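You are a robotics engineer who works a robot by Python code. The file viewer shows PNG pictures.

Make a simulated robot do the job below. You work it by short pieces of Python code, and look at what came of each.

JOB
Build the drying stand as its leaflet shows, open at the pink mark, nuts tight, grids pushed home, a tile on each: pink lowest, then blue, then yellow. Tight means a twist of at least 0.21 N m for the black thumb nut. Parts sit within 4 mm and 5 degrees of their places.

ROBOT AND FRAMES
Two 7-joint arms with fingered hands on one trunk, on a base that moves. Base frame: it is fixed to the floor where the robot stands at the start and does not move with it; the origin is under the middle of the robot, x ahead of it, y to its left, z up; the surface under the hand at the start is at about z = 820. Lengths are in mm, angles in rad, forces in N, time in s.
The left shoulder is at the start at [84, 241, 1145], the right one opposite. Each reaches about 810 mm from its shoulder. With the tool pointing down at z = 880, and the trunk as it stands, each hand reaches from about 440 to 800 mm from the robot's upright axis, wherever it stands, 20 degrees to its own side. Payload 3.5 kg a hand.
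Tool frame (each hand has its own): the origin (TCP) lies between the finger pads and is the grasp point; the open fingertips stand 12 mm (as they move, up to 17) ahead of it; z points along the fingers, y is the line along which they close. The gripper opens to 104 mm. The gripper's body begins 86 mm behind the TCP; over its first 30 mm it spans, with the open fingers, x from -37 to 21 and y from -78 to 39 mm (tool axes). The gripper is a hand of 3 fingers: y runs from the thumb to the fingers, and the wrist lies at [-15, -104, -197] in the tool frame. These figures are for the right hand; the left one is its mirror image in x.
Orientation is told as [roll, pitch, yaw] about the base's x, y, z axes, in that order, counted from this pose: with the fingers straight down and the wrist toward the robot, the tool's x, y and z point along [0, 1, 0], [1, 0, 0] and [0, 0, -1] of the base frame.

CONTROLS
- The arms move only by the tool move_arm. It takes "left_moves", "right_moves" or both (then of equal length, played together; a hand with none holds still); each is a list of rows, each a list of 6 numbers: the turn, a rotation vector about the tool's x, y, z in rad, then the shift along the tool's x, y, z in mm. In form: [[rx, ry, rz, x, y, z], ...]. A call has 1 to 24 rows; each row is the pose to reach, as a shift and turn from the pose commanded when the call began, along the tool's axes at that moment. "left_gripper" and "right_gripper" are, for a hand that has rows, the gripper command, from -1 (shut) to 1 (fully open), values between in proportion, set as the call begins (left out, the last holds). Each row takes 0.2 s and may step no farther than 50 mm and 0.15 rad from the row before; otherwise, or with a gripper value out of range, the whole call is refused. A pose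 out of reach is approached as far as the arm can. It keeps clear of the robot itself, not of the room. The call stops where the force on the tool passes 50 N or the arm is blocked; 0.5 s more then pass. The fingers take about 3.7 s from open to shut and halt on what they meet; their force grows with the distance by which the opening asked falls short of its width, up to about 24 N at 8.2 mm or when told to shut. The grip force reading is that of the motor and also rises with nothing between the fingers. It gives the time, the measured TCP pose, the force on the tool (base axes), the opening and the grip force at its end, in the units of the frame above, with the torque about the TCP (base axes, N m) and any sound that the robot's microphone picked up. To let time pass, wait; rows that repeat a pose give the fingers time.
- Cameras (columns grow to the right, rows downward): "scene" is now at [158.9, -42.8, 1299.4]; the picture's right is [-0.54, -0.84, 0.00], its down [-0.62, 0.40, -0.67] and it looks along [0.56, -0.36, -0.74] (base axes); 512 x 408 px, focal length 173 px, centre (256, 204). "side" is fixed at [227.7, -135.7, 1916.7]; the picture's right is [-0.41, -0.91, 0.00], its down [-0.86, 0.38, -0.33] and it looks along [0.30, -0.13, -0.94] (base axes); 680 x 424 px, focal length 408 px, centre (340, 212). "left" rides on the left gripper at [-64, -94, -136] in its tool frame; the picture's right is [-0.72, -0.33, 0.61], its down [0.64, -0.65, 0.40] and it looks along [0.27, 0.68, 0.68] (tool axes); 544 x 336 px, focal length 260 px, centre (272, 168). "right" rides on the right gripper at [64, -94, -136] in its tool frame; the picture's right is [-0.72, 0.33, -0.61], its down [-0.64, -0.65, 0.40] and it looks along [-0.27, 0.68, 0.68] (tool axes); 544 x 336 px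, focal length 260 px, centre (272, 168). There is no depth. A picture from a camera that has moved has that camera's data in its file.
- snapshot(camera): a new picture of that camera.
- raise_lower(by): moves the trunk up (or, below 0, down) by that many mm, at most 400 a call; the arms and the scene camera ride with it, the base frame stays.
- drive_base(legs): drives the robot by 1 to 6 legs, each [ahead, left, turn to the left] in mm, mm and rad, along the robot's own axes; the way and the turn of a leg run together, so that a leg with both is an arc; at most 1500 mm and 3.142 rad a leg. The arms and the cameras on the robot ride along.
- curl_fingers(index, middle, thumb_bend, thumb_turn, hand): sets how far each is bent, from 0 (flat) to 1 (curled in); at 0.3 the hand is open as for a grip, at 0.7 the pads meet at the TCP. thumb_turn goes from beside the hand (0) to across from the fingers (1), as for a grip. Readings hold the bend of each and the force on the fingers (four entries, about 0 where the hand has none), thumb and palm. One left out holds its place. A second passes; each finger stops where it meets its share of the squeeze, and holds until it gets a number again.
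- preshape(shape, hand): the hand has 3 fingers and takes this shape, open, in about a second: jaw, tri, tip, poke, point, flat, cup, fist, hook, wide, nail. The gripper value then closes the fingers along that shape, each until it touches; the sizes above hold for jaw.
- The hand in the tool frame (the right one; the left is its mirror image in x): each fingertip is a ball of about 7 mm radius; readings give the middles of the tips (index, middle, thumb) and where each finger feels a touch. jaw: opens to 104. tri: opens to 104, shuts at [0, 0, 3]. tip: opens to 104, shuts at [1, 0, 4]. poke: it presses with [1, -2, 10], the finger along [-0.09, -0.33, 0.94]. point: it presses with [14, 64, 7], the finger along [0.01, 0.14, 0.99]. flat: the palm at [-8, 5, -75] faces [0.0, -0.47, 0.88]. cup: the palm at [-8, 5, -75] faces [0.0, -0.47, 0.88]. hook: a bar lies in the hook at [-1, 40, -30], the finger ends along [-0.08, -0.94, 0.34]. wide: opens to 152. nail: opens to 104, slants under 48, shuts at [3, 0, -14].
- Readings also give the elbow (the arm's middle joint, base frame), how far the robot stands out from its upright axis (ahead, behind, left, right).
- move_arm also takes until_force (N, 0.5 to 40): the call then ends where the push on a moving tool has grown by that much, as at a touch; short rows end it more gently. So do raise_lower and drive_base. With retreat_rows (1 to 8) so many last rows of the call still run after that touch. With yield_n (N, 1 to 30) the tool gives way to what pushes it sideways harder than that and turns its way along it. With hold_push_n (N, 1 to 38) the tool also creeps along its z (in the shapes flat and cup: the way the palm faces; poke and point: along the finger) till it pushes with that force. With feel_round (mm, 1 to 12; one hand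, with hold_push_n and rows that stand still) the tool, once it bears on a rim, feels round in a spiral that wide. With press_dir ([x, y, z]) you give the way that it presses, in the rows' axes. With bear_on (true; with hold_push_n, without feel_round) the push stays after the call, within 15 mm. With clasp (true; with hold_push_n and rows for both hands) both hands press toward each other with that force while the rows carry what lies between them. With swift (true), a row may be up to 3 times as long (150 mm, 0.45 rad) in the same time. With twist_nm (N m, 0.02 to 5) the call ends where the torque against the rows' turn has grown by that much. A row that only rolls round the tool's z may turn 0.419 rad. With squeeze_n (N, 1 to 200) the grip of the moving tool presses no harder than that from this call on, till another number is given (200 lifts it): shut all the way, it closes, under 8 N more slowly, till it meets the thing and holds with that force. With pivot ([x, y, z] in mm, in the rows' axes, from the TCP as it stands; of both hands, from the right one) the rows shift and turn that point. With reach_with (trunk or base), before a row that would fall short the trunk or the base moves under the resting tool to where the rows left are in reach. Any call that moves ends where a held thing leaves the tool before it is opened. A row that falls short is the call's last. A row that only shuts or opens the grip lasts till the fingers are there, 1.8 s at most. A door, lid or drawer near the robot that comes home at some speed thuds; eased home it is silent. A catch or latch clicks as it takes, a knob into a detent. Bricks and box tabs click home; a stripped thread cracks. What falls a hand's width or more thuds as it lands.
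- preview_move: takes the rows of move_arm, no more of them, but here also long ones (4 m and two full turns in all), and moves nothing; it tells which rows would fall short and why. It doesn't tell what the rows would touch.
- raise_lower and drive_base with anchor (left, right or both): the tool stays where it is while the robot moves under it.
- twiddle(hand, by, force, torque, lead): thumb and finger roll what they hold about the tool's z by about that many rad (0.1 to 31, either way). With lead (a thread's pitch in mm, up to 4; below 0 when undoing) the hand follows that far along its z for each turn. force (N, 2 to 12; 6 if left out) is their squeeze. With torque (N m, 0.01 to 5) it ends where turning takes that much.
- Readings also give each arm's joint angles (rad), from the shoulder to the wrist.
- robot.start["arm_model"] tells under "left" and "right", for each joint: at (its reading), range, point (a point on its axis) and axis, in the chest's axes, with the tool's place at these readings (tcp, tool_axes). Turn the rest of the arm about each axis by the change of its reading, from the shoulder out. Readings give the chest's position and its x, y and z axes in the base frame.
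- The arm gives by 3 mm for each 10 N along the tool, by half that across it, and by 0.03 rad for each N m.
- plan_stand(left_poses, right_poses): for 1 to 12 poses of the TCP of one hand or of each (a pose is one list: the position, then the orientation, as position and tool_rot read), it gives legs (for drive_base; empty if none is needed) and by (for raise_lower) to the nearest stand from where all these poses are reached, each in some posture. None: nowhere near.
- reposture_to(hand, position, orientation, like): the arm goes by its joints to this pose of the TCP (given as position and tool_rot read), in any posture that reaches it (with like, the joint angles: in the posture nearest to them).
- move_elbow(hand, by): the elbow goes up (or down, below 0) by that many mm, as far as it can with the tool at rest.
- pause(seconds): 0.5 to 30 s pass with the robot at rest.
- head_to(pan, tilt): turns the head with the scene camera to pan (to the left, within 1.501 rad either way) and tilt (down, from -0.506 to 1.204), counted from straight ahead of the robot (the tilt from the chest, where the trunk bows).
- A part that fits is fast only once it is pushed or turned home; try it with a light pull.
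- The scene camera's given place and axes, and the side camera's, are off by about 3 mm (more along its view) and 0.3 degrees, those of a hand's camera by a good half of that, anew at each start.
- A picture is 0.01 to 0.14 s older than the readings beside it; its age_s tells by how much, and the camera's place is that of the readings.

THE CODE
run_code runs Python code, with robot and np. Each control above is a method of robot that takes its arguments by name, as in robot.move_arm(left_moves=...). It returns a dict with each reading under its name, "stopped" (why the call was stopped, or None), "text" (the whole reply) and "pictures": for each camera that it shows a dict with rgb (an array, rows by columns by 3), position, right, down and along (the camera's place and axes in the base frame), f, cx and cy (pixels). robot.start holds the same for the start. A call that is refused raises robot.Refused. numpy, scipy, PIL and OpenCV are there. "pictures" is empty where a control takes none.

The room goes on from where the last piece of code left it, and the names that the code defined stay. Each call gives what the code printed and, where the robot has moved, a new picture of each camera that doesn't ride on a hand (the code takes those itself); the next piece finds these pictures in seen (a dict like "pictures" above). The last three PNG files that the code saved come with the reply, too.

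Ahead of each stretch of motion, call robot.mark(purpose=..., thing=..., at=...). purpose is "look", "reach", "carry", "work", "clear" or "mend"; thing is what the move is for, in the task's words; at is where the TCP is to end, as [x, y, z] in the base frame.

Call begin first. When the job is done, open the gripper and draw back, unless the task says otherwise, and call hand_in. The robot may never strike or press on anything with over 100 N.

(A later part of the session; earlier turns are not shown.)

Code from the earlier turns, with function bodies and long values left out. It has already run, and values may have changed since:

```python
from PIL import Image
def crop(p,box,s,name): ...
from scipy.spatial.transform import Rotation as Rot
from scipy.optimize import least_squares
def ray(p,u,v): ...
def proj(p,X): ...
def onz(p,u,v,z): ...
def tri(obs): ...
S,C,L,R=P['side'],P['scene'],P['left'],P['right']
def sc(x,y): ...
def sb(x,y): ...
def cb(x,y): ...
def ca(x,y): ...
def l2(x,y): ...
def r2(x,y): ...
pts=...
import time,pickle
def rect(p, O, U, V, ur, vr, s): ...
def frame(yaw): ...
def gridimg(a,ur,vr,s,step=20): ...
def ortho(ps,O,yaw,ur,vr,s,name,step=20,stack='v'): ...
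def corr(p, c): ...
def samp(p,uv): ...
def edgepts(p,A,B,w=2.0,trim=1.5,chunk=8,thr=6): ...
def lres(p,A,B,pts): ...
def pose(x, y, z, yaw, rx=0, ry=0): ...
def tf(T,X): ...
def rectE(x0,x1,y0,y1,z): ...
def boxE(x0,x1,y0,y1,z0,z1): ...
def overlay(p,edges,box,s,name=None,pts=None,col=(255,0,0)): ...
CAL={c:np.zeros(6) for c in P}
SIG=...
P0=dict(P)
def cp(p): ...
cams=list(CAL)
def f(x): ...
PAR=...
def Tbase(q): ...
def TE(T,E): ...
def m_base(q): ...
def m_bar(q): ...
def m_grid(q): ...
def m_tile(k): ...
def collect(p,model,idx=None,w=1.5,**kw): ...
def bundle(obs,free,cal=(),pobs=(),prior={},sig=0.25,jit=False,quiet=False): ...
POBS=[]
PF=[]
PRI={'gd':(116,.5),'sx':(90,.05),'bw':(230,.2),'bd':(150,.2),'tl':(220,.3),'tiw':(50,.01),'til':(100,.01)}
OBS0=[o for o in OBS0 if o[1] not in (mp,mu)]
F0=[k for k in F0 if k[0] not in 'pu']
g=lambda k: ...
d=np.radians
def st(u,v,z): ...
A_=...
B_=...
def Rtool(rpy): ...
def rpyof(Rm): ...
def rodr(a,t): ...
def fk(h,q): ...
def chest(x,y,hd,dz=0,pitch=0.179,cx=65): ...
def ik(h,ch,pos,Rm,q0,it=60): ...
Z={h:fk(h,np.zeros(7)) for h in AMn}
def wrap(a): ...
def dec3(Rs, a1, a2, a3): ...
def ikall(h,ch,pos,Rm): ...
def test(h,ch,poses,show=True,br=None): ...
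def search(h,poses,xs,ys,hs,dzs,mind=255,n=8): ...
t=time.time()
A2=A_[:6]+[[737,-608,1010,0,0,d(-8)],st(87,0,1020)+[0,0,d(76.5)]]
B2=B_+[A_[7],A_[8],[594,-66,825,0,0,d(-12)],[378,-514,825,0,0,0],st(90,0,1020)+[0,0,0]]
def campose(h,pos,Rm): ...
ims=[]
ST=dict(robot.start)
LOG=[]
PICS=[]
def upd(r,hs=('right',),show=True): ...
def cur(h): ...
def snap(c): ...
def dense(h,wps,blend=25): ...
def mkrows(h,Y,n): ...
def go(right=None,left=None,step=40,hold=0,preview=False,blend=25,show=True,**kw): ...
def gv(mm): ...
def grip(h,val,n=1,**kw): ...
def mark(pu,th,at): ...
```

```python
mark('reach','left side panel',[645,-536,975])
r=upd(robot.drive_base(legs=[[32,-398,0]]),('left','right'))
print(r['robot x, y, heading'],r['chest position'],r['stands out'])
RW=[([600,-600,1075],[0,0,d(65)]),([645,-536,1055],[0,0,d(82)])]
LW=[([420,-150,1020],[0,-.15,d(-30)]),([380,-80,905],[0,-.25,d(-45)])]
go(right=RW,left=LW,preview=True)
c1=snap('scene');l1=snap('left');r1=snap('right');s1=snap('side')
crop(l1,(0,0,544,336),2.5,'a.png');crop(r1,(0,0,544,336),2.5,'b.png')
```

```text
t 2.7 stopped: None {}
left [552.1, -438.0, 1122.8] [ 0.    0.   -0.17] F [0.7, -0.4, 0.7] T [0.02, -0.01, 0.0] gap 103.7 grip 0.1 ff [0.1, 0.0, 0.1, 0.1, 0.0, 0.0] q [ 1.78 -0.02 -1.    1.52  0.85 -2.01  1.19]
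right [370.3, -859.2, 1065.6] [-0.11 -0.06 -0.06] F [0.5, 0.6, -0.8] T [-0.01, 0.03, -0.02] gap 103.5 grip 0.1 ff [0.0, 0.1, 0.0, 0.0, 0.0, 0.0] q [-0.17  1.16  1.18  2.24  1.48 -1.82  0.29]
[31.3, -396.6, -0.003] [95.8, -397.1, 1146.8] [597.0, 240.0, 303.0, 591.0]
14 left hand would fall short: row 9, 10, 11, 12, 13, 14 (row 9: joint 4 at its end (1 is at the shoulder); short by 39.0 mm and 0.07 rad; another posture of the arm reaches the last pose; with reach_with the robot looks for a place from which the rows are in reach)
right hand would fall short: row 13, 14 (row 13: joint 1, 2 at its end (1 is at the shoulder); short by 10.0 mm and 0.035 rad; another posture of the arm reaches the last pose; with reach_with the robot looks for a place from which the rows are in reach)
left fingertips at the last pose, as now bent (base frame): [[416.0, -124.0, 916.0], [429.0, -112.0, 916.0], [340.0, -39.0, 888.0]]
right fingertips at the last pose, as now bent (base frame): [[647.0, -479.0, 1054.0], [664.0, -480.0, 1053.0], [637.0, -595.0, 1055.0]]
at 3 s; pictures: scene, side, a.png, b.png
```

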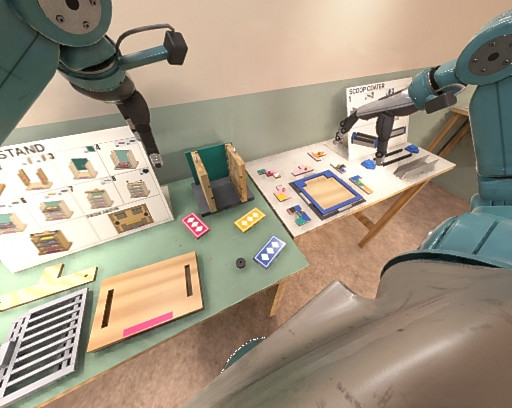

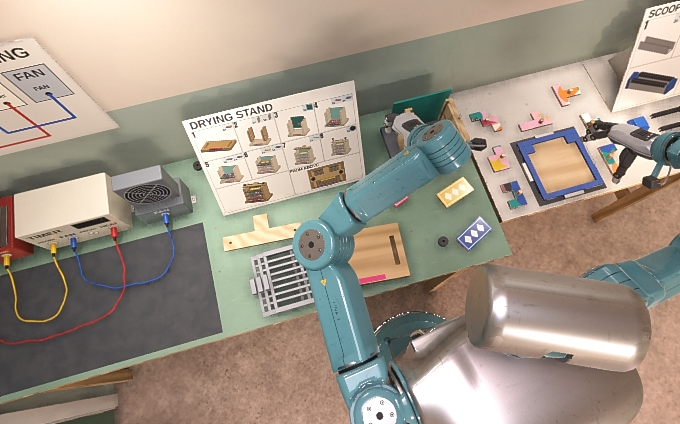

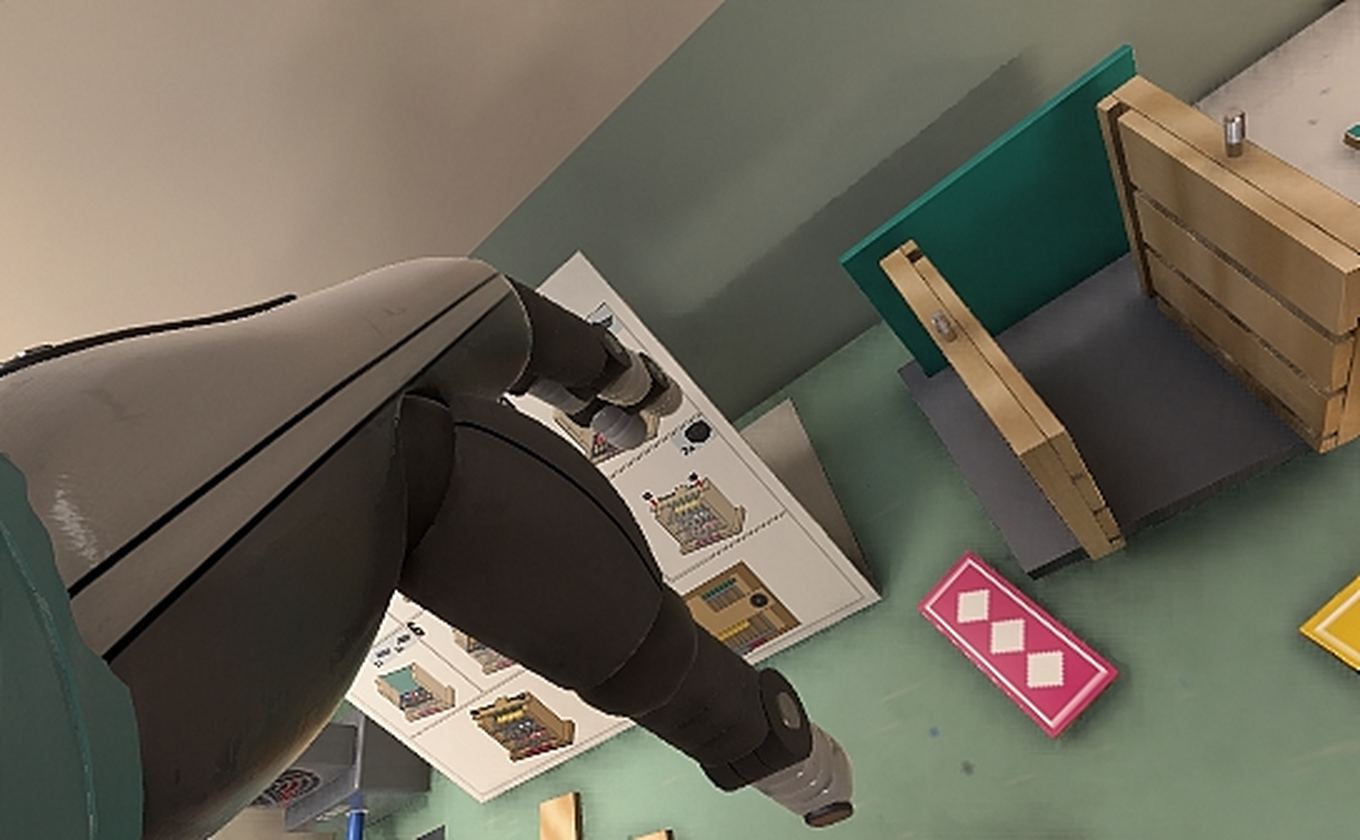

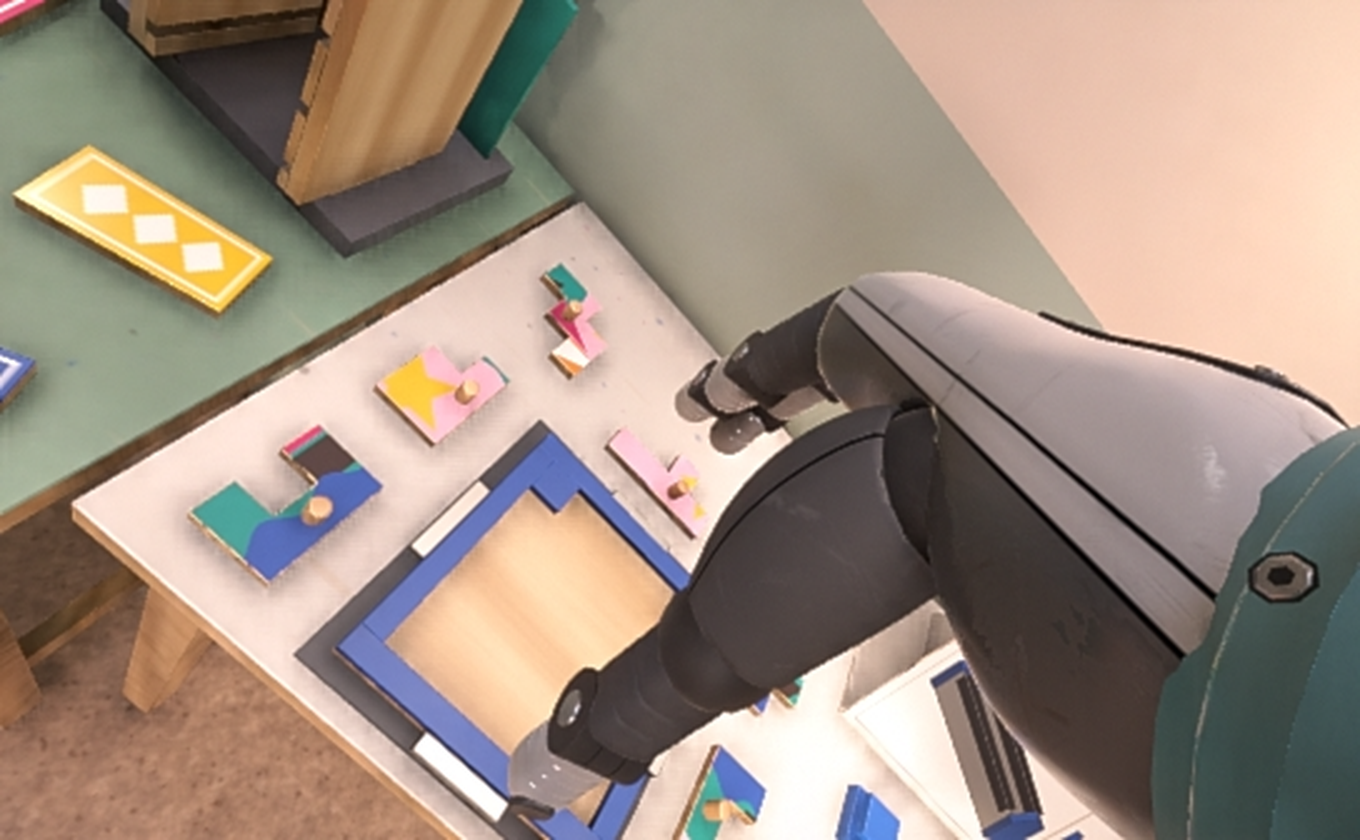

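```python
PAR.update(Lx=645,Ly=-534.5,Lz=998,Lyaw=-7.6,Lrx=0,Lry=0,Rx=627.5,Ry=-651,Rz=998,Ryaw=-7.6,Rrx=0,Rry=0,
 pd=130,ph=160,pc=12,ps=6,g1=46,g2=94,g3=142,gh=5.5,bg0=51,bg1=58,
 Kx=738,Ky=-608.5,Kz=981,Kyaw=-7.6,Krx=0,Kry=0,kw=167,kt=6,kh=160)
def Tp(q,k): return pose(q[k+'x'],q[k+'y'],q[k+'z'],q[k+'yaw'],q[k+'rx'],q[k+'ry'])
def panelE(q,s):
    # origin: stud foot; s=+1: inner side is +x (left panel)
    o=-s*q['pc']/2;c=s*q['pc']/2;i=s*(q['pc']/2+q['ps']);f=-q['pd']/2;b=-f;h=-q['ph'];e=q['gh']/2
    E=[((o,f,0),(o,b,0)),((i,f,0),(i,q['bg0'],0)),((o,f,0),(i,f,0)),((o,b,0),(i,b,0)), #0 top outer,1 top inner,2 top front,3 top back
       ((o,f,0),(o,f,h)),((i,f,0),(i,f,h)),((o,b,0),(o,b,h)),((i,b,0),(i,b,h)), #4 front outer,5 front inner,6 back outer,7 back inner
       ((o,f,h),(o,b,h)),((i,f,h),(i,q['bg0'],h)),((o,f,h),(i,f,h)), #8 bottom outer, 9 bottom inner, 10 bottom front
       ((i,q['bg0'],0),(i,q['bg0'],h)),((i,q['bg1'],0),(i,q['bg1'],h))] #11,12 back groove
    for k in('g1','g2','g3'):
        for z in(-q[k]+e,-q[k]-e): E.append(((i,f,z),(i,q['bg0'],z))) #13..18 (upper, lower)
    return E
def m_L(q): return TE(Tp(q,'L'),panelE(q,1))
def m_R(q): return TE(Tp(q,'R'),panelE(q,-1))
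def backE(q): return boxE(-q['kw']/2,q['kw']/2,-q['kt']/2,q['kt']/2,0,-q['kh'])
def m_K(q): return TE(Tp(q,'K'),backE(q))
E=m_L(PAR)+m_R(PAR)+m_K(PAR)
overlay(cp(l1),E,(324,10,544,240),6,'a.png')
overlay(cp(l1),[],(424,10,544,190),8,'b.png')
overlay(cp(r1),E,(30,0,250,120),6,'c.png')
```

```text
at 3 s; pictures: a.png, b.png, c.png
```

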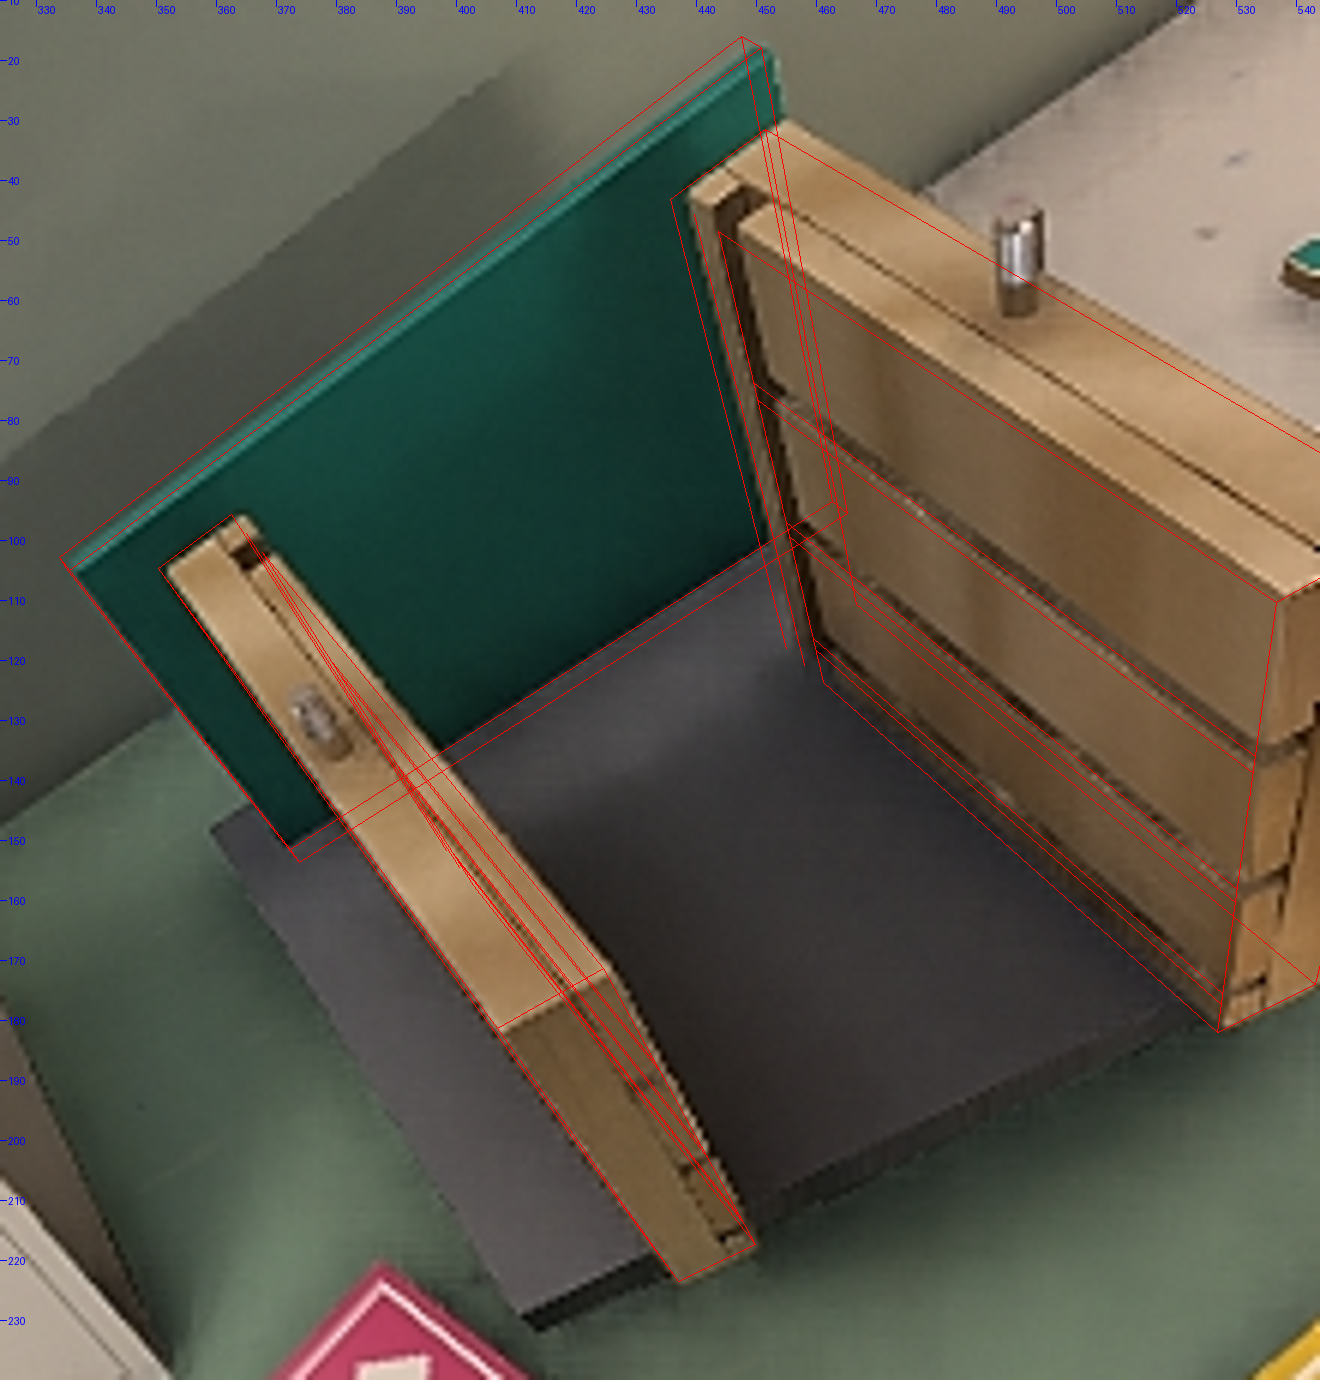

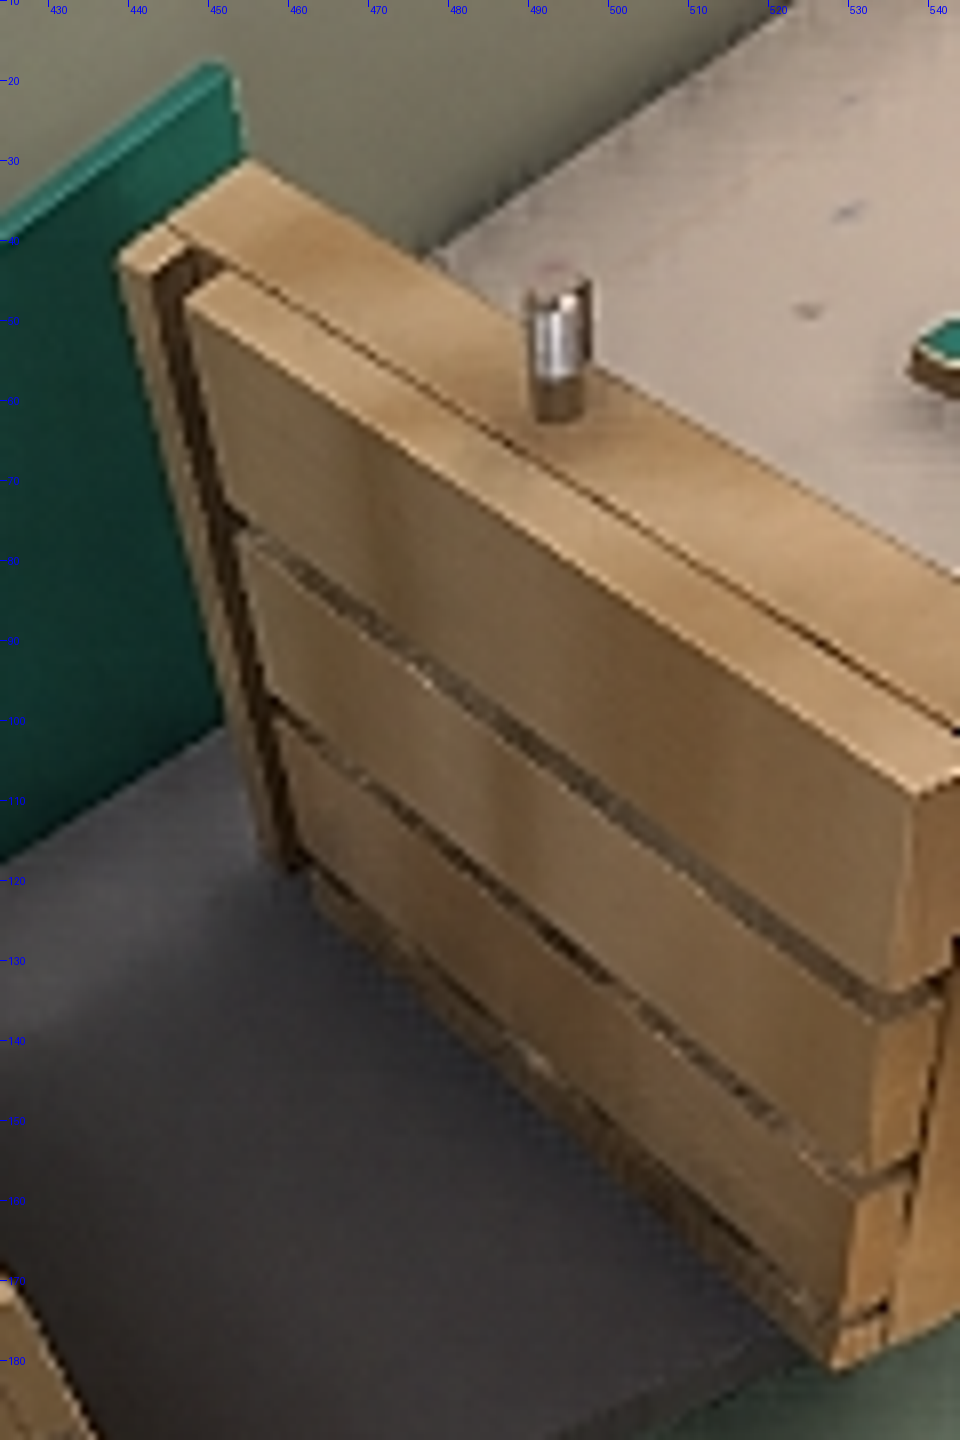

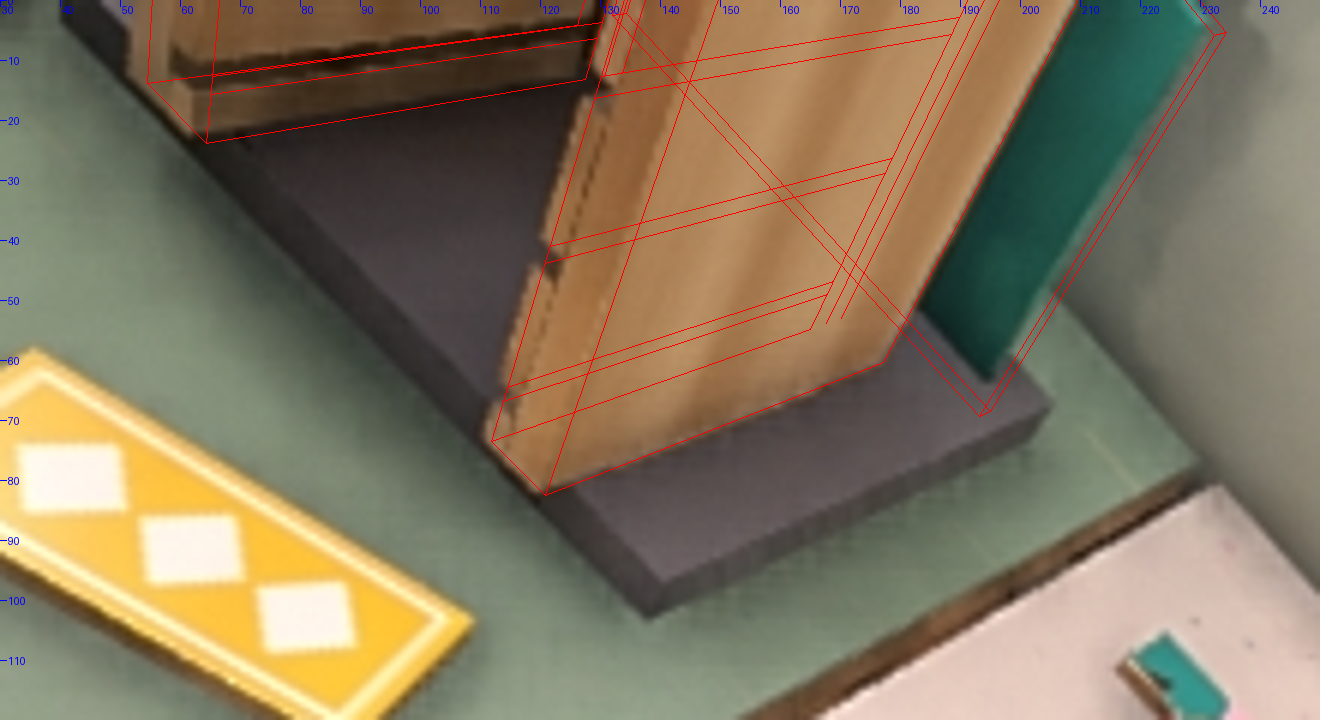

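```python
import inspect
JS=np.array([.7,.7,.7,.08,.08,.08])
def bundle(obs,free,cal=(),pobs=(),prior={},sig=0.25,jit=True,quiet=False,extra=None,fix=()):
    cal=list(cal);n=len(free);pics=[]
    for o in list(obs)+list(pobs):
        if not any(o[0] is p for p in pics): pics.append(o[0])
    jp=[p for p in pics if jit and p['cam']!='side' and not any(p is z for z in fix)]
    def f(x):
        q=dict(PAR);q.update(zip(free,x[:n]));cc=dict(CAL);r=[]
        for i,c in enumerate(cal): cc[c]=x[n+6*i:n+6*i+6];r.append(cc[c]/SIG[c])
        J={id(p):x[n+6*len(cal)+6*i:n+6*len(cal)+6*i+6] for i,p in enumerate(jp)}
        for v in J.values(): r.append(v/JS)
        for k,(m,s_) in prior.items(): r.append([(q[k]-m)/s_])
        if extra: r.append(extra(q))
        r=[np.concatenate(r)] if r else [];rr=[]
        Q={id(p):corr(p,cc[p['cam']]+J.get(id(p),p.get('J',0))) for p in pics};cache={}
        for p,model,es in obs:
            if id(model) not in cache: cache[id(model)]=model(q)
            E=cache[id(model)]
            for i,e in es: rr.append(lres(Q[id(p)],*E[i],e)/sig);rr[-1]=rob(rr[-1])/max(1,len(e)/3)**.5
        for p,fn,uv in pobs: rr.append(rob((proj(Q[id(p)],fn(q))-uv)/0.4))
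        return np.concatenate(r+rr)
    x0=np.concatenate([[PAR[k] for k in free]]+[CAL[c] for c in cal]+[p.get('J',np.zeros(6)) for p in jp])
    rob=lambda r:np.sign(r)*np.sqrt(8*(np.sqrt(1+r*r/4)-1))
    s=least_squares(f,x0,x_scale='jac',max_nfev=15,ftol=1e-4)
    rob=lambda r:np.sign(r)*np.sqrt(4*np.log1p(r*r/4))
    s=least_squares(f,s.x,x_scale='jac',max_nfev=15,ftol=1e-5)
    sd=np.sqrt(np.diag(np.linalg.pinv(s.jac.T@s.jac)))
    PAR.update(zip(free,map(float,s.x[:n])))
    for i,c in enumerate(cal): CAL[c]=s.x[n+6*i:n+6*i+6]
    for i,p in enumerate(jp): p['J']=s.x[n+6*len(cal)+6*i:n+6*len(cal)+6*i+6]
    if not quiet:
        print('  '.join(f'{k}={PAR[k]:.2f}±{e:.2f}' for k,e in zip(free,sd)),'| med',np.median(np.abs(s.fun)).round(2),'max',np.abs(s.fun).max().round(1))
        for c in cal: print(c,CAL[c])
    return s
def cp(p): return corr(p,CAL[p['cam']]+p.get('J',0))
def ep(model,i,j): return lambda q: model(q)[i][j]
A6=lambda x,y:np.array([324+x/6,10+y/6]);C6=lambda x,y:np.array([30+x/6,y/6])
PO1=[(l1,ep(m_L,0,0),A6(503,1033)),(l1,ep(m_L,0,1),A6(164,569)),(l1,ep(m_L,1,0),A6(612,971)),(l1,ep(m_L,3,1),A6(243,514)),(l1,ep(m_L,4,1),A6(682,1285)),(l1,ep(m_L,5,1),A6(758,1247)),
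(l1,ep(m_R,0,1),A6(787,118)),(l1,ep(m_R,3,1),A6(687,190)),(l1,ep(m_R,1,0),A6(1287,598)),(l1,ep(m_R,5,1),A6(1224,1030)),(l1,ep(m_R,1,1),A6(737,223)),
(r1,ep(m_R,4,1),C6(537,492)),(r1,ep(m_R,6,1),C6(885,361)),(r1,ep(m_L,5,1),C6(190,137)),
(l1,ep(m_K,0,0),A6(75,572)),(l1,ep(m_K,0,1),A6(772,55))]
for k,m,i,j in [('panelL top front L',m_L,0,0),('panelL top front R',m_L,1,0),('panelL top back L',m_L,0,1),('panelR top front L',m_R,1,0),('panelR top front R',m_R,0,0),('panelR top back L',m_R,3,1),('back TL',m_K,0,0)]:
    for p,u,v in pts[k]: PO1.append((p,ep(m,i,j),np.array([u,v])))
POBS=[o for o in POBS if not o[1].__defaults__[0].startswith(('panel','back'))];PF=[k for k in PF if not k.startswith(('panel','back'))]
POBS+=[(l1,POBS[0][1].__class__(POBS[0][1].__code__,globals(),None,('leaf TR',)),np.array([579/2.5,250/2.5]))]
FP=['Lx','Ly','Lz','Lyaw','Rx','Ry','Rz','Ryaw','ph','Kx','Ky','Kz','Kyaw','kw']
bundle([],FP,pobs=PO1)
OBS1=[collect(l1,m_L,[0,1,2,4,5,10]),collect(l1,m_R,[0,1,3,5,7,9,10,11,12,13,14]),collect(r1,m_R,[4,5,6,8]),collect(r1,m_L,[9,17,18]),collect(l1,m_K,[0,2,8]),collect(r1,m_K,[11]),
 collect(S,m_L,[0,1,5,6,8]),collect(S,m_R,[0,1,4]),collect(c1,m_base),collect(s1,m_bar),collect(s1,m_grid,[1,3])]
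PRI.update(pd=(130,.3))
s=bundle(OBS0+OBS1,F0+PF+FP+['pd','ps','pc','kt','bg0','bg1','g1','g3','gh'],cal=cams,pobs=POBS+PO1,prior=PRI)
```

```text
Lx=644.29±0.50  Ly=-533.95±0.43  Lz=997.81±0.75  Lyaw=-7.98±0.19  Rx=627.08±0.51  Ry=-651.76±0.48  Rz=998.16±0.73  Ryaw=-8.50±0.15  ph=159.03±0.97  Kx=736.65±1.42  Ky=-607.52±0.84  Kz=980.97±1.42  Kyaw=-8.65±0.37  kw=166.02±0.94 | med 0.43 max 1.4
bx=430.08±1.50  by=-292.04±1.23  bz=840.12±1.51  byaw=-13.55±0.11  bw=230.10±0.16  bd=149.89±0.16  sw=12.71±0.16  sl=80.74±0.32  sx=90.00±0.05  tx=594.94±1.58  ty=-66.66±1.30  tz=826.56±1.59  tyaw=-12.29±0.13  tl=220.06±0.26  tw=40.20±0.21  gx=459.42±1.55  gy=-93.76±1.28  gz=835.74±1.56  gyaw=-98.21±0.18  gw=165.78±0.38  gd=116.00±0.50  yx=492.87±1.75  yy=-618.39±1.52  yyaw=10.33±0.67  tiz=827.56±2.04  til=100.00±0.01  tiw=50.00±0.01  nut R0=377.86±1.86  nut R1=-514.29±1.77  nut R2=832.67±3.39  nut L0=877.36±3.50  nut L1=32.77±1.87  nut L2=829.56±4.06  leaf TR0=787.50±1.88  leaf TR1=-424.21±1.41  leaf TR2=1083.52±1.69  leaf TL0=848.47±2.43  leaf TL1=-8.00±1.57  leaf TL2=1084.24±2.08  Lx=864.03±132.49  Ly=1005.01±926.94  Lz=997.80±1.59  Lyaw=-8.13±0.13  Rx=402.78±135.29  Ry=-2191.06±926.52  Rz=997.66±1.59  Ryaw=-8.29±0.11  ph=159.65±0.71  Kx=734.83±1.68  Ky=-607.45±1.36  Kz=981.35±1.69  Kyaw=-8.41±0.24  kw=165.97±0.45  pd=129.95±0.23  ps=3115.75±1872.71  pc=-3096.91±1872.71  kt=5.33±0.38  bg0=50.34±0.36  bg1=57.66±0.43  g1=45.37±0.35  g3=141.95±0.79  gh=7.40±0.33 | med 0.19 max 1.8
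scene [ 0.46  2.25  2.48 -0.09  0.34  0.28]
side [-0.25  1.14  1.36  0.02  0.05  0.03]
left [-0.28  0.7   2.23  0.07  0.03  0.03]
right [ 1.95 -0.2  -1.42  0.03 -0.09 -0.01]
at 3 s; pictures: none, as the robot has not moved
```

```python
PAR.update(pc=12,ps=6.8,Lx=644.3,Ly=-534,Rx=627,Ry=-652)
s=bundle(OBS1[:-3],FP+['ps'],pobs=PO1)
print(ST['left_elbow'],ST['right_elbow'])
for RW in ([([645,-536,1050],[0,0,d(82)])],[([560,-720,1065],[0,0,d(70)]),([645,-536,1050],[0,0,d(82)])],[([600,-600,1065],[0,0,d(30)]),([645,-536,1050],[0,0,d(82)])]):
    go(right=RW,preview=True)
for LW in ([([380,-80,905],[0,-.25,d(-45)])],[([520,-200,1020],[0,-.2,d(-30)]),([380,-80,905],[0,-.25,d(-45)])],[([540,-200,1050],[0,-.25,d(-45)]),([420,-80,905],[0,-.25,d(-55)])]):
    go(left=LW,preview=True)
```

```text
Lx=644.15±0.35  Ly=-533.85±0.27  Lz=997.84±0.59  Lyaw=-8.14±0.10  Rx=626.99±0.33  Ry=-652.89±0.34  Rz=997.68±0.54  Ryaw=-8.30±0.08  ph=159.65±0.30  Kx=734.87±0.68  Ky=-607.51±0.38  Kz=981.29±0.75  Kyaw=-8.40±0.22  kw=165.94±0.38  ps=6.84±0.10 | med 0.23 max 1.8
[413.3, -189.1, 1168.9] [94.7, -926.2, 1049.5]
14 right hand would fall short: row 13, 14 (row 13: joint 1, 2 at its end (1 is at the shoulder); short by 8.0 mm and 0.017 rad; another posture of the arm reaches the last pose; with reach_with the robot looks for a place from which the rows are in reach)
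right fingertips at the last pose, as now bent (base frame): [[647.0, -479.0, 1049.0], [664.0, -480.0, 1048.0], [637.0, -595.0, 1050.0]]
17 right hand would fall short: row 16, 17 (row 16: joint 1, 2 at its end (1 is at the shoulder); short by 15.0 mm and 0.017 rad; another posture of the arm reaches the last pose; with reach_with the robot looks for a place from which the rows are in reach)
right fingertips at the last pose, as now bent (base frame): [[647.0, -479.0, 1049.0], [664.0, -480.0, 1048.0], [637.0, -595.0, 1050.0]]
18 right hand would fall short: row 17, 18 (row 17: joint 1, 2 at its end (1 is at the shoulder); short by 10.0 mm and 0.105 rad; another posture of the arm reaches the last pose; with reach_with the robot looks for a place from which the rows are in reach)
right fingertips at the last pose, as now bent (base frame): [[647.0, -479.0, 1049.0], [664.0, -480.0, 1048.0], [637.0, -595.0, 1050.0]]
13 left hand would fall short: row 8, 9, 10, 11, 12, 13 (row 8: joint 4 at its end (1 is at the shoulder); short by 37.0 mm and 0.07 rad; another posture of the arm reaches the last pose; with reach_with the robot looks for a place from which the rows are in reach)
left fingertips at the last pose, as now bent (base frame): [[416.0, -124.0, 916.0], [429.0, -112.0, 916.0], [340.0, -39.0, 888.0]]
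14 every row is in reach
left fingertips at the last pose, as now bent (base frame): [[416.0, -124.0, 916.0], [429.0, -112.0, 916.0], [340.0, -39.0, 888.0]]
14 every row is in reach
left fingertips at the last pose, as now bent (base frame): [[448.0, -129.0, 916.0], [463.0, -120.0, 916.0], [388.0, -33.0, 888.0]]
at 3 s; pictures: scene, side
```

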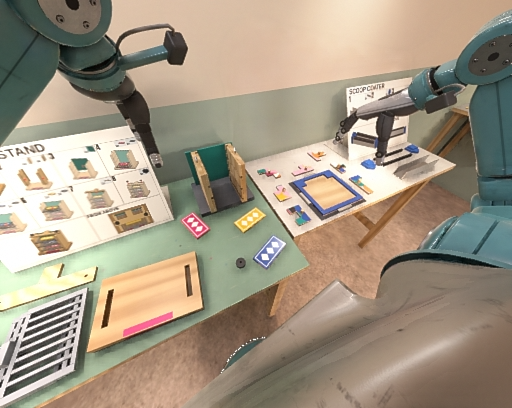

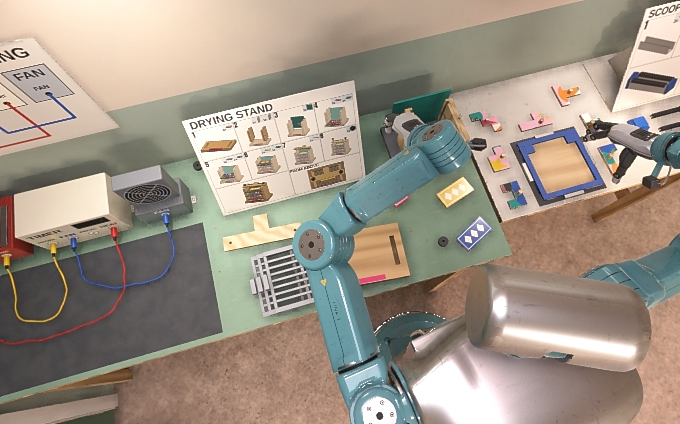

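```python
def chnow(): return np.array(ST['chest position']),np.array(ST['chest axes']).T
def sols(h,pos,rpy,ch=None,every=3):
    r=ikall(h,ch or chnow(),pos,Rtool(rpy) if np.ndim(rpy)==1 else rpy)
    Q,mg,D=r;ok=np.where(mg>0)[0]
    for j in ok[::every]: print(j,Q[j,:7],'psi',Q[j,7].round(),'elbow',Q[j,8:].round(),'mg %.2f'%mg[j])
    return Q
def jpath(h,q1,n=11):
    q0=np.array(ST[h+'_joint angles']);ch=chnow()
    for s_ in np.linspace(0,1,n):
        t,Rm,ps,ax=fk(h,q0+(q1-q0)*s_);print((ch[1]@t+ch[0]).round(),np.degrees(rpyof(ch[1]@Rm)).round(),(ch[1]@ps[3]+ch[0]).round())
Q=sols('right',[644,-537,1055],[0,0,d(81.8)])
```

```text
75 [ 1.49  0.07 -0.12  0.97 -2.26  2.    2.18] psi 8.0 elbow [ 413. -656. 1094.] mg 0.01
78 [ 1.51  0.16 -0.31  0.97 -2.05  1.91  2.24] psi 20.0 elbow [ 412. -678. 1100.] mg 0.09
81 [ 1.55  0.25 -0.51  0.97 -1.86  1.82  2.28] psi 32.0 elbow [ 410. -698. 1110.] mg 0.19
84 [ 1.61  0.32 -0.71  0.97 -1.67  1.72  2.3 ] psi 44.0 elbow [ 407. -716. 1123.] mg 0.29
87 [ 1.68  0.39 -0.93  0.97 -1.49  1.62  2.3 ] psi 56.0 elbow [ 403. -731. 1141.] mg 0.39
90 [ 1.77  0.43 -1.15  0.97 -1.3   1.52  2.29] psi 68.0 elbow [ 399. -742. 1160.] mg 0.49
93 [ 1.87  0.46 -1.38  0.97 -1.12  1.43  2.25] psi 80.0 elbow [ 394. -748. 1182.] mg 0.58
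96 [ 1.97  0.47 -1.61  0.97 -0.92  1.34  2.2 ] psi 92.0 elbow [ 390. -749. 1204.] mg 0.67
99 [ 2.08  0.45 -1.85  0.97 -0.72  1.27  2.12] psi 104.0 elbow [ 385. -746. 1226.] mg 0.72
102 [ 2.17  0.42 -2.07  0.97 -0.51  1.21  2.04] psi 116.0 elbow [ 381. -738. 1247.] mg 0.49
105 [ 2.25  0.37 -2.29  0.97 -0.29  1.17  1.94] psi 128.0 elbow [ 377. -726. 1266.] mg 0.27
108 [ 2.32  0.3  -2.5   0.97 -0.06  1.15  1.83] psi 140.0 elbow [ 374. -710. 1282.] mg 0.06
114 [ 1.51  0.13 -0.25  0.97  1.02 -1.94 -0.92] psi 16.0 elbow [ 412. -671. 1097.] mg 0.07
117 [ 1.54  0.22 -0.44  0.97  1.22 -1.85 -0.87] psi 28.0 elbow [ 411. -692. 1106.] mg 0.16
120 [ 1.59  0.3  -0.64  0.97  1.41 -1.75 -0.84] psi 40.0 elbow [ 408. -711. 1118.] mg 0.25
123 [ 1.65  0.37 -0.85  0.97  1.59 -1.65 -0.84] psi 52.0 elbow [ 404. -726. 1134.] mg 0.35
126 [ 1.74  0.42 -1.07  0.97  1.78 -1.55 -0.85] psi 64.0 elbow [ 400. -738. 1153.] mg 0.45
129 [ 1.83  0.45 -1.3   0.97  1.96 -1.46 -0.88] psi 76.0 elbow [ 396. -746. 1174.] mg 0.55
132 [ 1.94  0.47 -1.53  0.97  2.15 -1.37 -0.93] psi 88.0 elbow [ 391. -749. 1197.] mg 0.64
135 [ 2.04  0.46 -1.77  0.97  2.35 -1.29 -0.99] psi 100.0 elbow [ 387. -748. 1219.] mg 0.51
138 [ 2.14  0.43 -2.    0.97  2.56 -1.22 -1.07] psi 112.0 elbow [ 382. -741. 1240.] mg 0.30
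141 [ 2.23  0.38 -2.22  0.97  2.78 -1.18 -1.17] psi 124.0 elbow [ 378. -731. 1260.] mg 0.08
at 3 s; pictures: none, as the robot has not moved
```

```python
jpath('right',Q[128,:7],16)
```

```text
[ 370. -861. 1066.] [-0.  0. -0.] [  92. -925. 1050.]
[ 385. -854. 1049.] [6. 0. 5.] [ 105. -919. 1031.]
[ 404. -842. 1033.] [11. -0. 10.] [ 122. -912. 1015.]
[ 425. -825. 1020.] [16. -2. 16.] [ 143. -904. 1002.]
[ 448. -803. 1009.] [20. -4. 22.] [ 166. -895.  992.]
[ 472. -777. 1002.] [23. -7. 28.] [ 192. -885.  986.]
[ 495. -747.  998.] [25. -9. 34.] [ 220. -874.  985.]
[ 517. -714.  998.] [ 26. -12.  41.] [ 248. -861.  988.]
[ 537. -680. 1000.] [ 25. -13.  48.] [ 276. -848.  996.]
[ 555. -646. 1004.] [ 24. -15.  54.] [ 303. -834. 1010.]
[ 570. -615. 1009.] [ 21. -15.  61.] [ 327. -820. 1027.]
[ 584. -586. 1015.] [ 18. -14.  67.] [ 349. -805. 1049.]
[ 598. -563. 1022.] [ 14. -12.  72.] [ 368. -790. 1075.]
[ 612. -547. 1030.] [10. -9. 77.] [ 382. -774. 1104.]
[ 627. -538. 1040.] [ 5. -5. 80.] [ 392. -759. 1135.]
[ 644. -537. 1055.] [-0. -0. 82.] [ 397. -744. 1167.]
at 3 s; pictures: none, as the robot has not moved
```

```python
def pick_sol(h,pos,rpy,like,ch=None):
    Q,mg,D=ikall(h,ch or chnow(),pos,Rtool(rpy) if np.ndim(rpy)==1 else rpy)
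    j=np.where(mg>0.05,np.linalg.norm(Q[:,:7]-like,axis=1),99).argmin();return Q[j,:7]
qq=pick_sol('right',[625,-537,1125],[0,0,d(81.8)],Q[128,:7]);print(qq);jpath('right',qq,16)
mark('clear','room for the side panels',[380,-80,905])
go(left=[([520,-200,1020],[0,-.2,d(-30)]),([380,-80,905],[0,-.25,d(-45)])])
l2_=snap('left');s2=snap('side');c2=snap('scene')
overlay(cp(l2_),m_base(PAR)+m_grid(PAR),(0,0,544,336),2.5,'a.png')
```

```text
[ 1.94  0.44 -1.23  0.96  1.96 -1.58 -0.79]
[ 370. -861. 1066.] [-0.  0. -0.] [  92. -925. 1050.]
[ 385. -853. 1051.] [6. 0. 4.] [ 106. -919. 1031.]
[ 403. -841. 1038.] [12. -1. 10.] [ 124. -912. 1015.]
[ 424. -823. 1027.] [17. -2. 16.] [ 146. -904. 1003.]
[ 447. -801. 1020.] [21. -4. 22.] [ 172. -895.  994.]
[ 470. -774. 1017.] [24. -7. 29.] [ 199. -885.  989.]
[ 493. -744. 1018.] [ 26. -10.  35.] [ 228. -873.  990.]
[ 514. -711. 1023.] [ 26. -12.  42.] [ 258. -861.  997.]
[ 533. -678. 1030.] [ 26. -14.  49.] [ 286. -848. 1008.]
[ 550. -645. 1040.] [ 24. -15.  56.] [ 313. -834. 1025.]
[ 564. -614. 1050.] [ 21. -15.  63.] [ 337. -820. 1047.]
[ 576. -587. 1062.] [ 18. -14.  69.] [ 358. -805. 1073.]
[ 588. -564. 1074.] [ 14. -12.  74.] [ 374. -790. 1103.]
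[ 599. -548. 1088.] [10. -9. 78.] [ 385. -774. 1135.]
[ 612. -539. 1104.] [ 5. -5. 81.] [ 391. -759. 1170.]
[ 625. -537. 1125.] [-0. -0. 82.] [ 392. -744. 1205.]
t 6.1 stopped: None {"left joints allow a turn about the tool's z of": [3.491, 0.0]}
left [380.9, -80.1, 905.3] [  0.11 -14.5  -44.81] F [-0.6, -0.1, -0.8] T [0.01, 0.0, 0.01] gap 103.7 grip 0.1 ff [0.1, 0.0, 0.1, 0.0, 0.0, 0.0] q [ 1.16  1.93 -1.44  2.39  2.08 -0.33 -0.83]
at 6 s; pictures: scene, side, a.png
```

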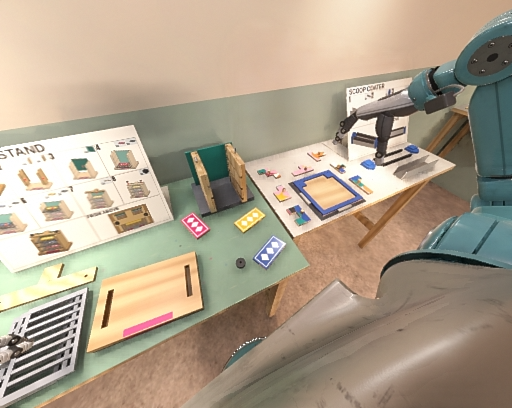

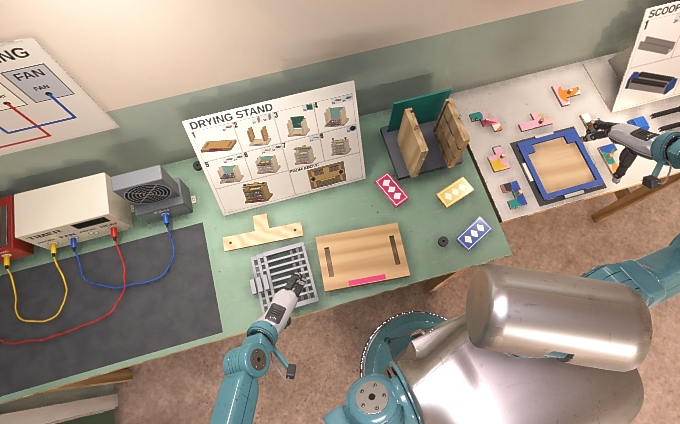

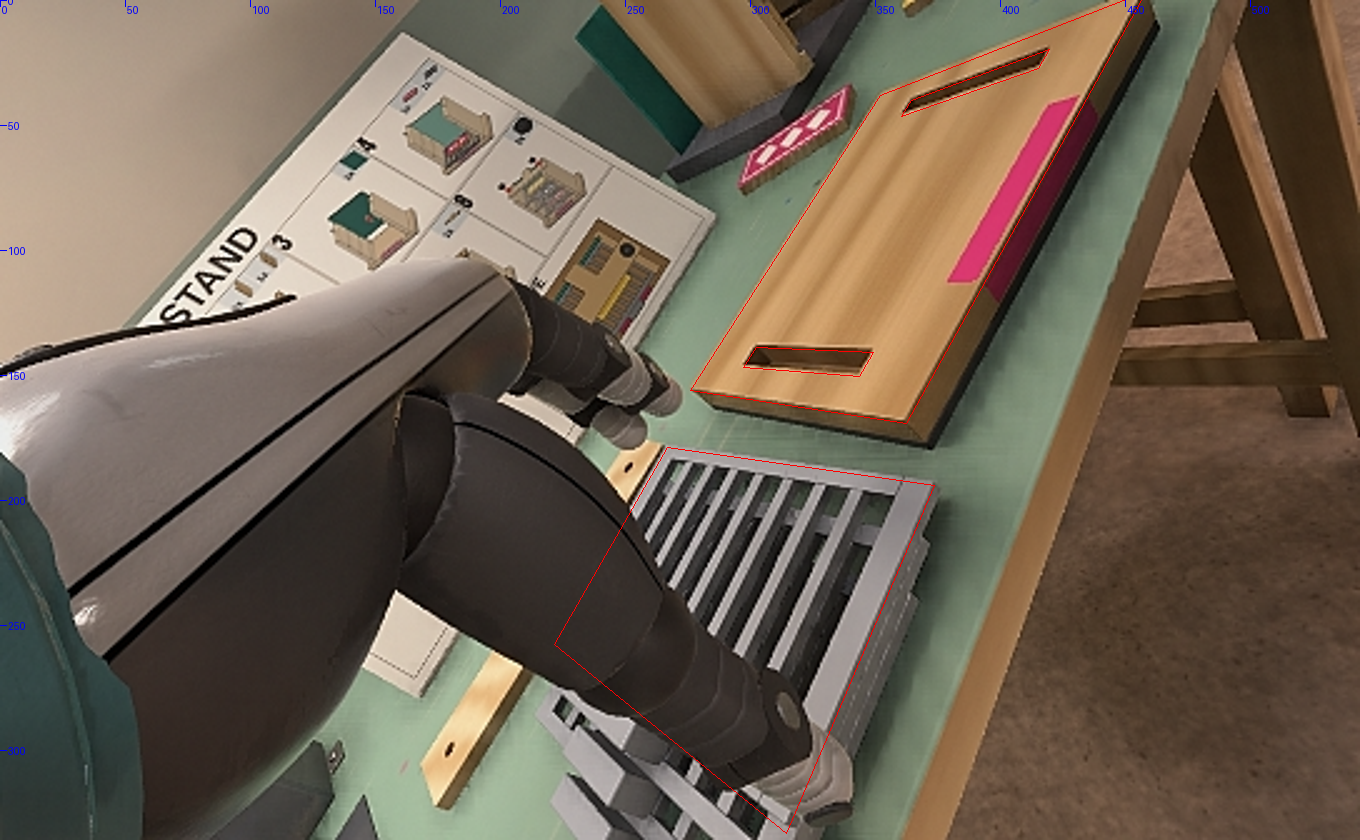

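```python
mark('reach','left side panel',[644,-537,972])
r=upd(robot.reposture_to(hand='right',position=[625,-537,1125],orientation=[0,0,float(d(81.8))],like=[float(x) for x in qq]))
print(r['chest position'],r['left_position'])
r2_=snap('right')
overlay(cp(r2_),m_L(PAR)[:11]+m_R(PAR)[:11]+m_K(PAR)+m_base(PAR),(0,0,544,336),2.5,'a.png')
overlay(cp(l2_),[],(200,250,360,336),7,'b.png')
overlay(cp(l2_),[],(270,120,390,190),10,'c.png')
```

```text
t 10.1 stopped: None {}
right [625.0, -537.9, 1124.0] [ 0.11 -0.06 81.76] F [0.2, -0.8, 0.4] T [-0.01, -0.02, -0.01] gap 103.3 grip 0.0 ff [0.1, 0.0, 0.1, 0.0, 0.1, 0.0] q [ 1.92  0.44 -1.2   0.96  1.94 -1.59 -0.79]
[95.9, -397.1, 1148.4] [380.5, -80.1, 905.0]
at 10 s; pictures: scene, side, a.png, b.png, c.png
```

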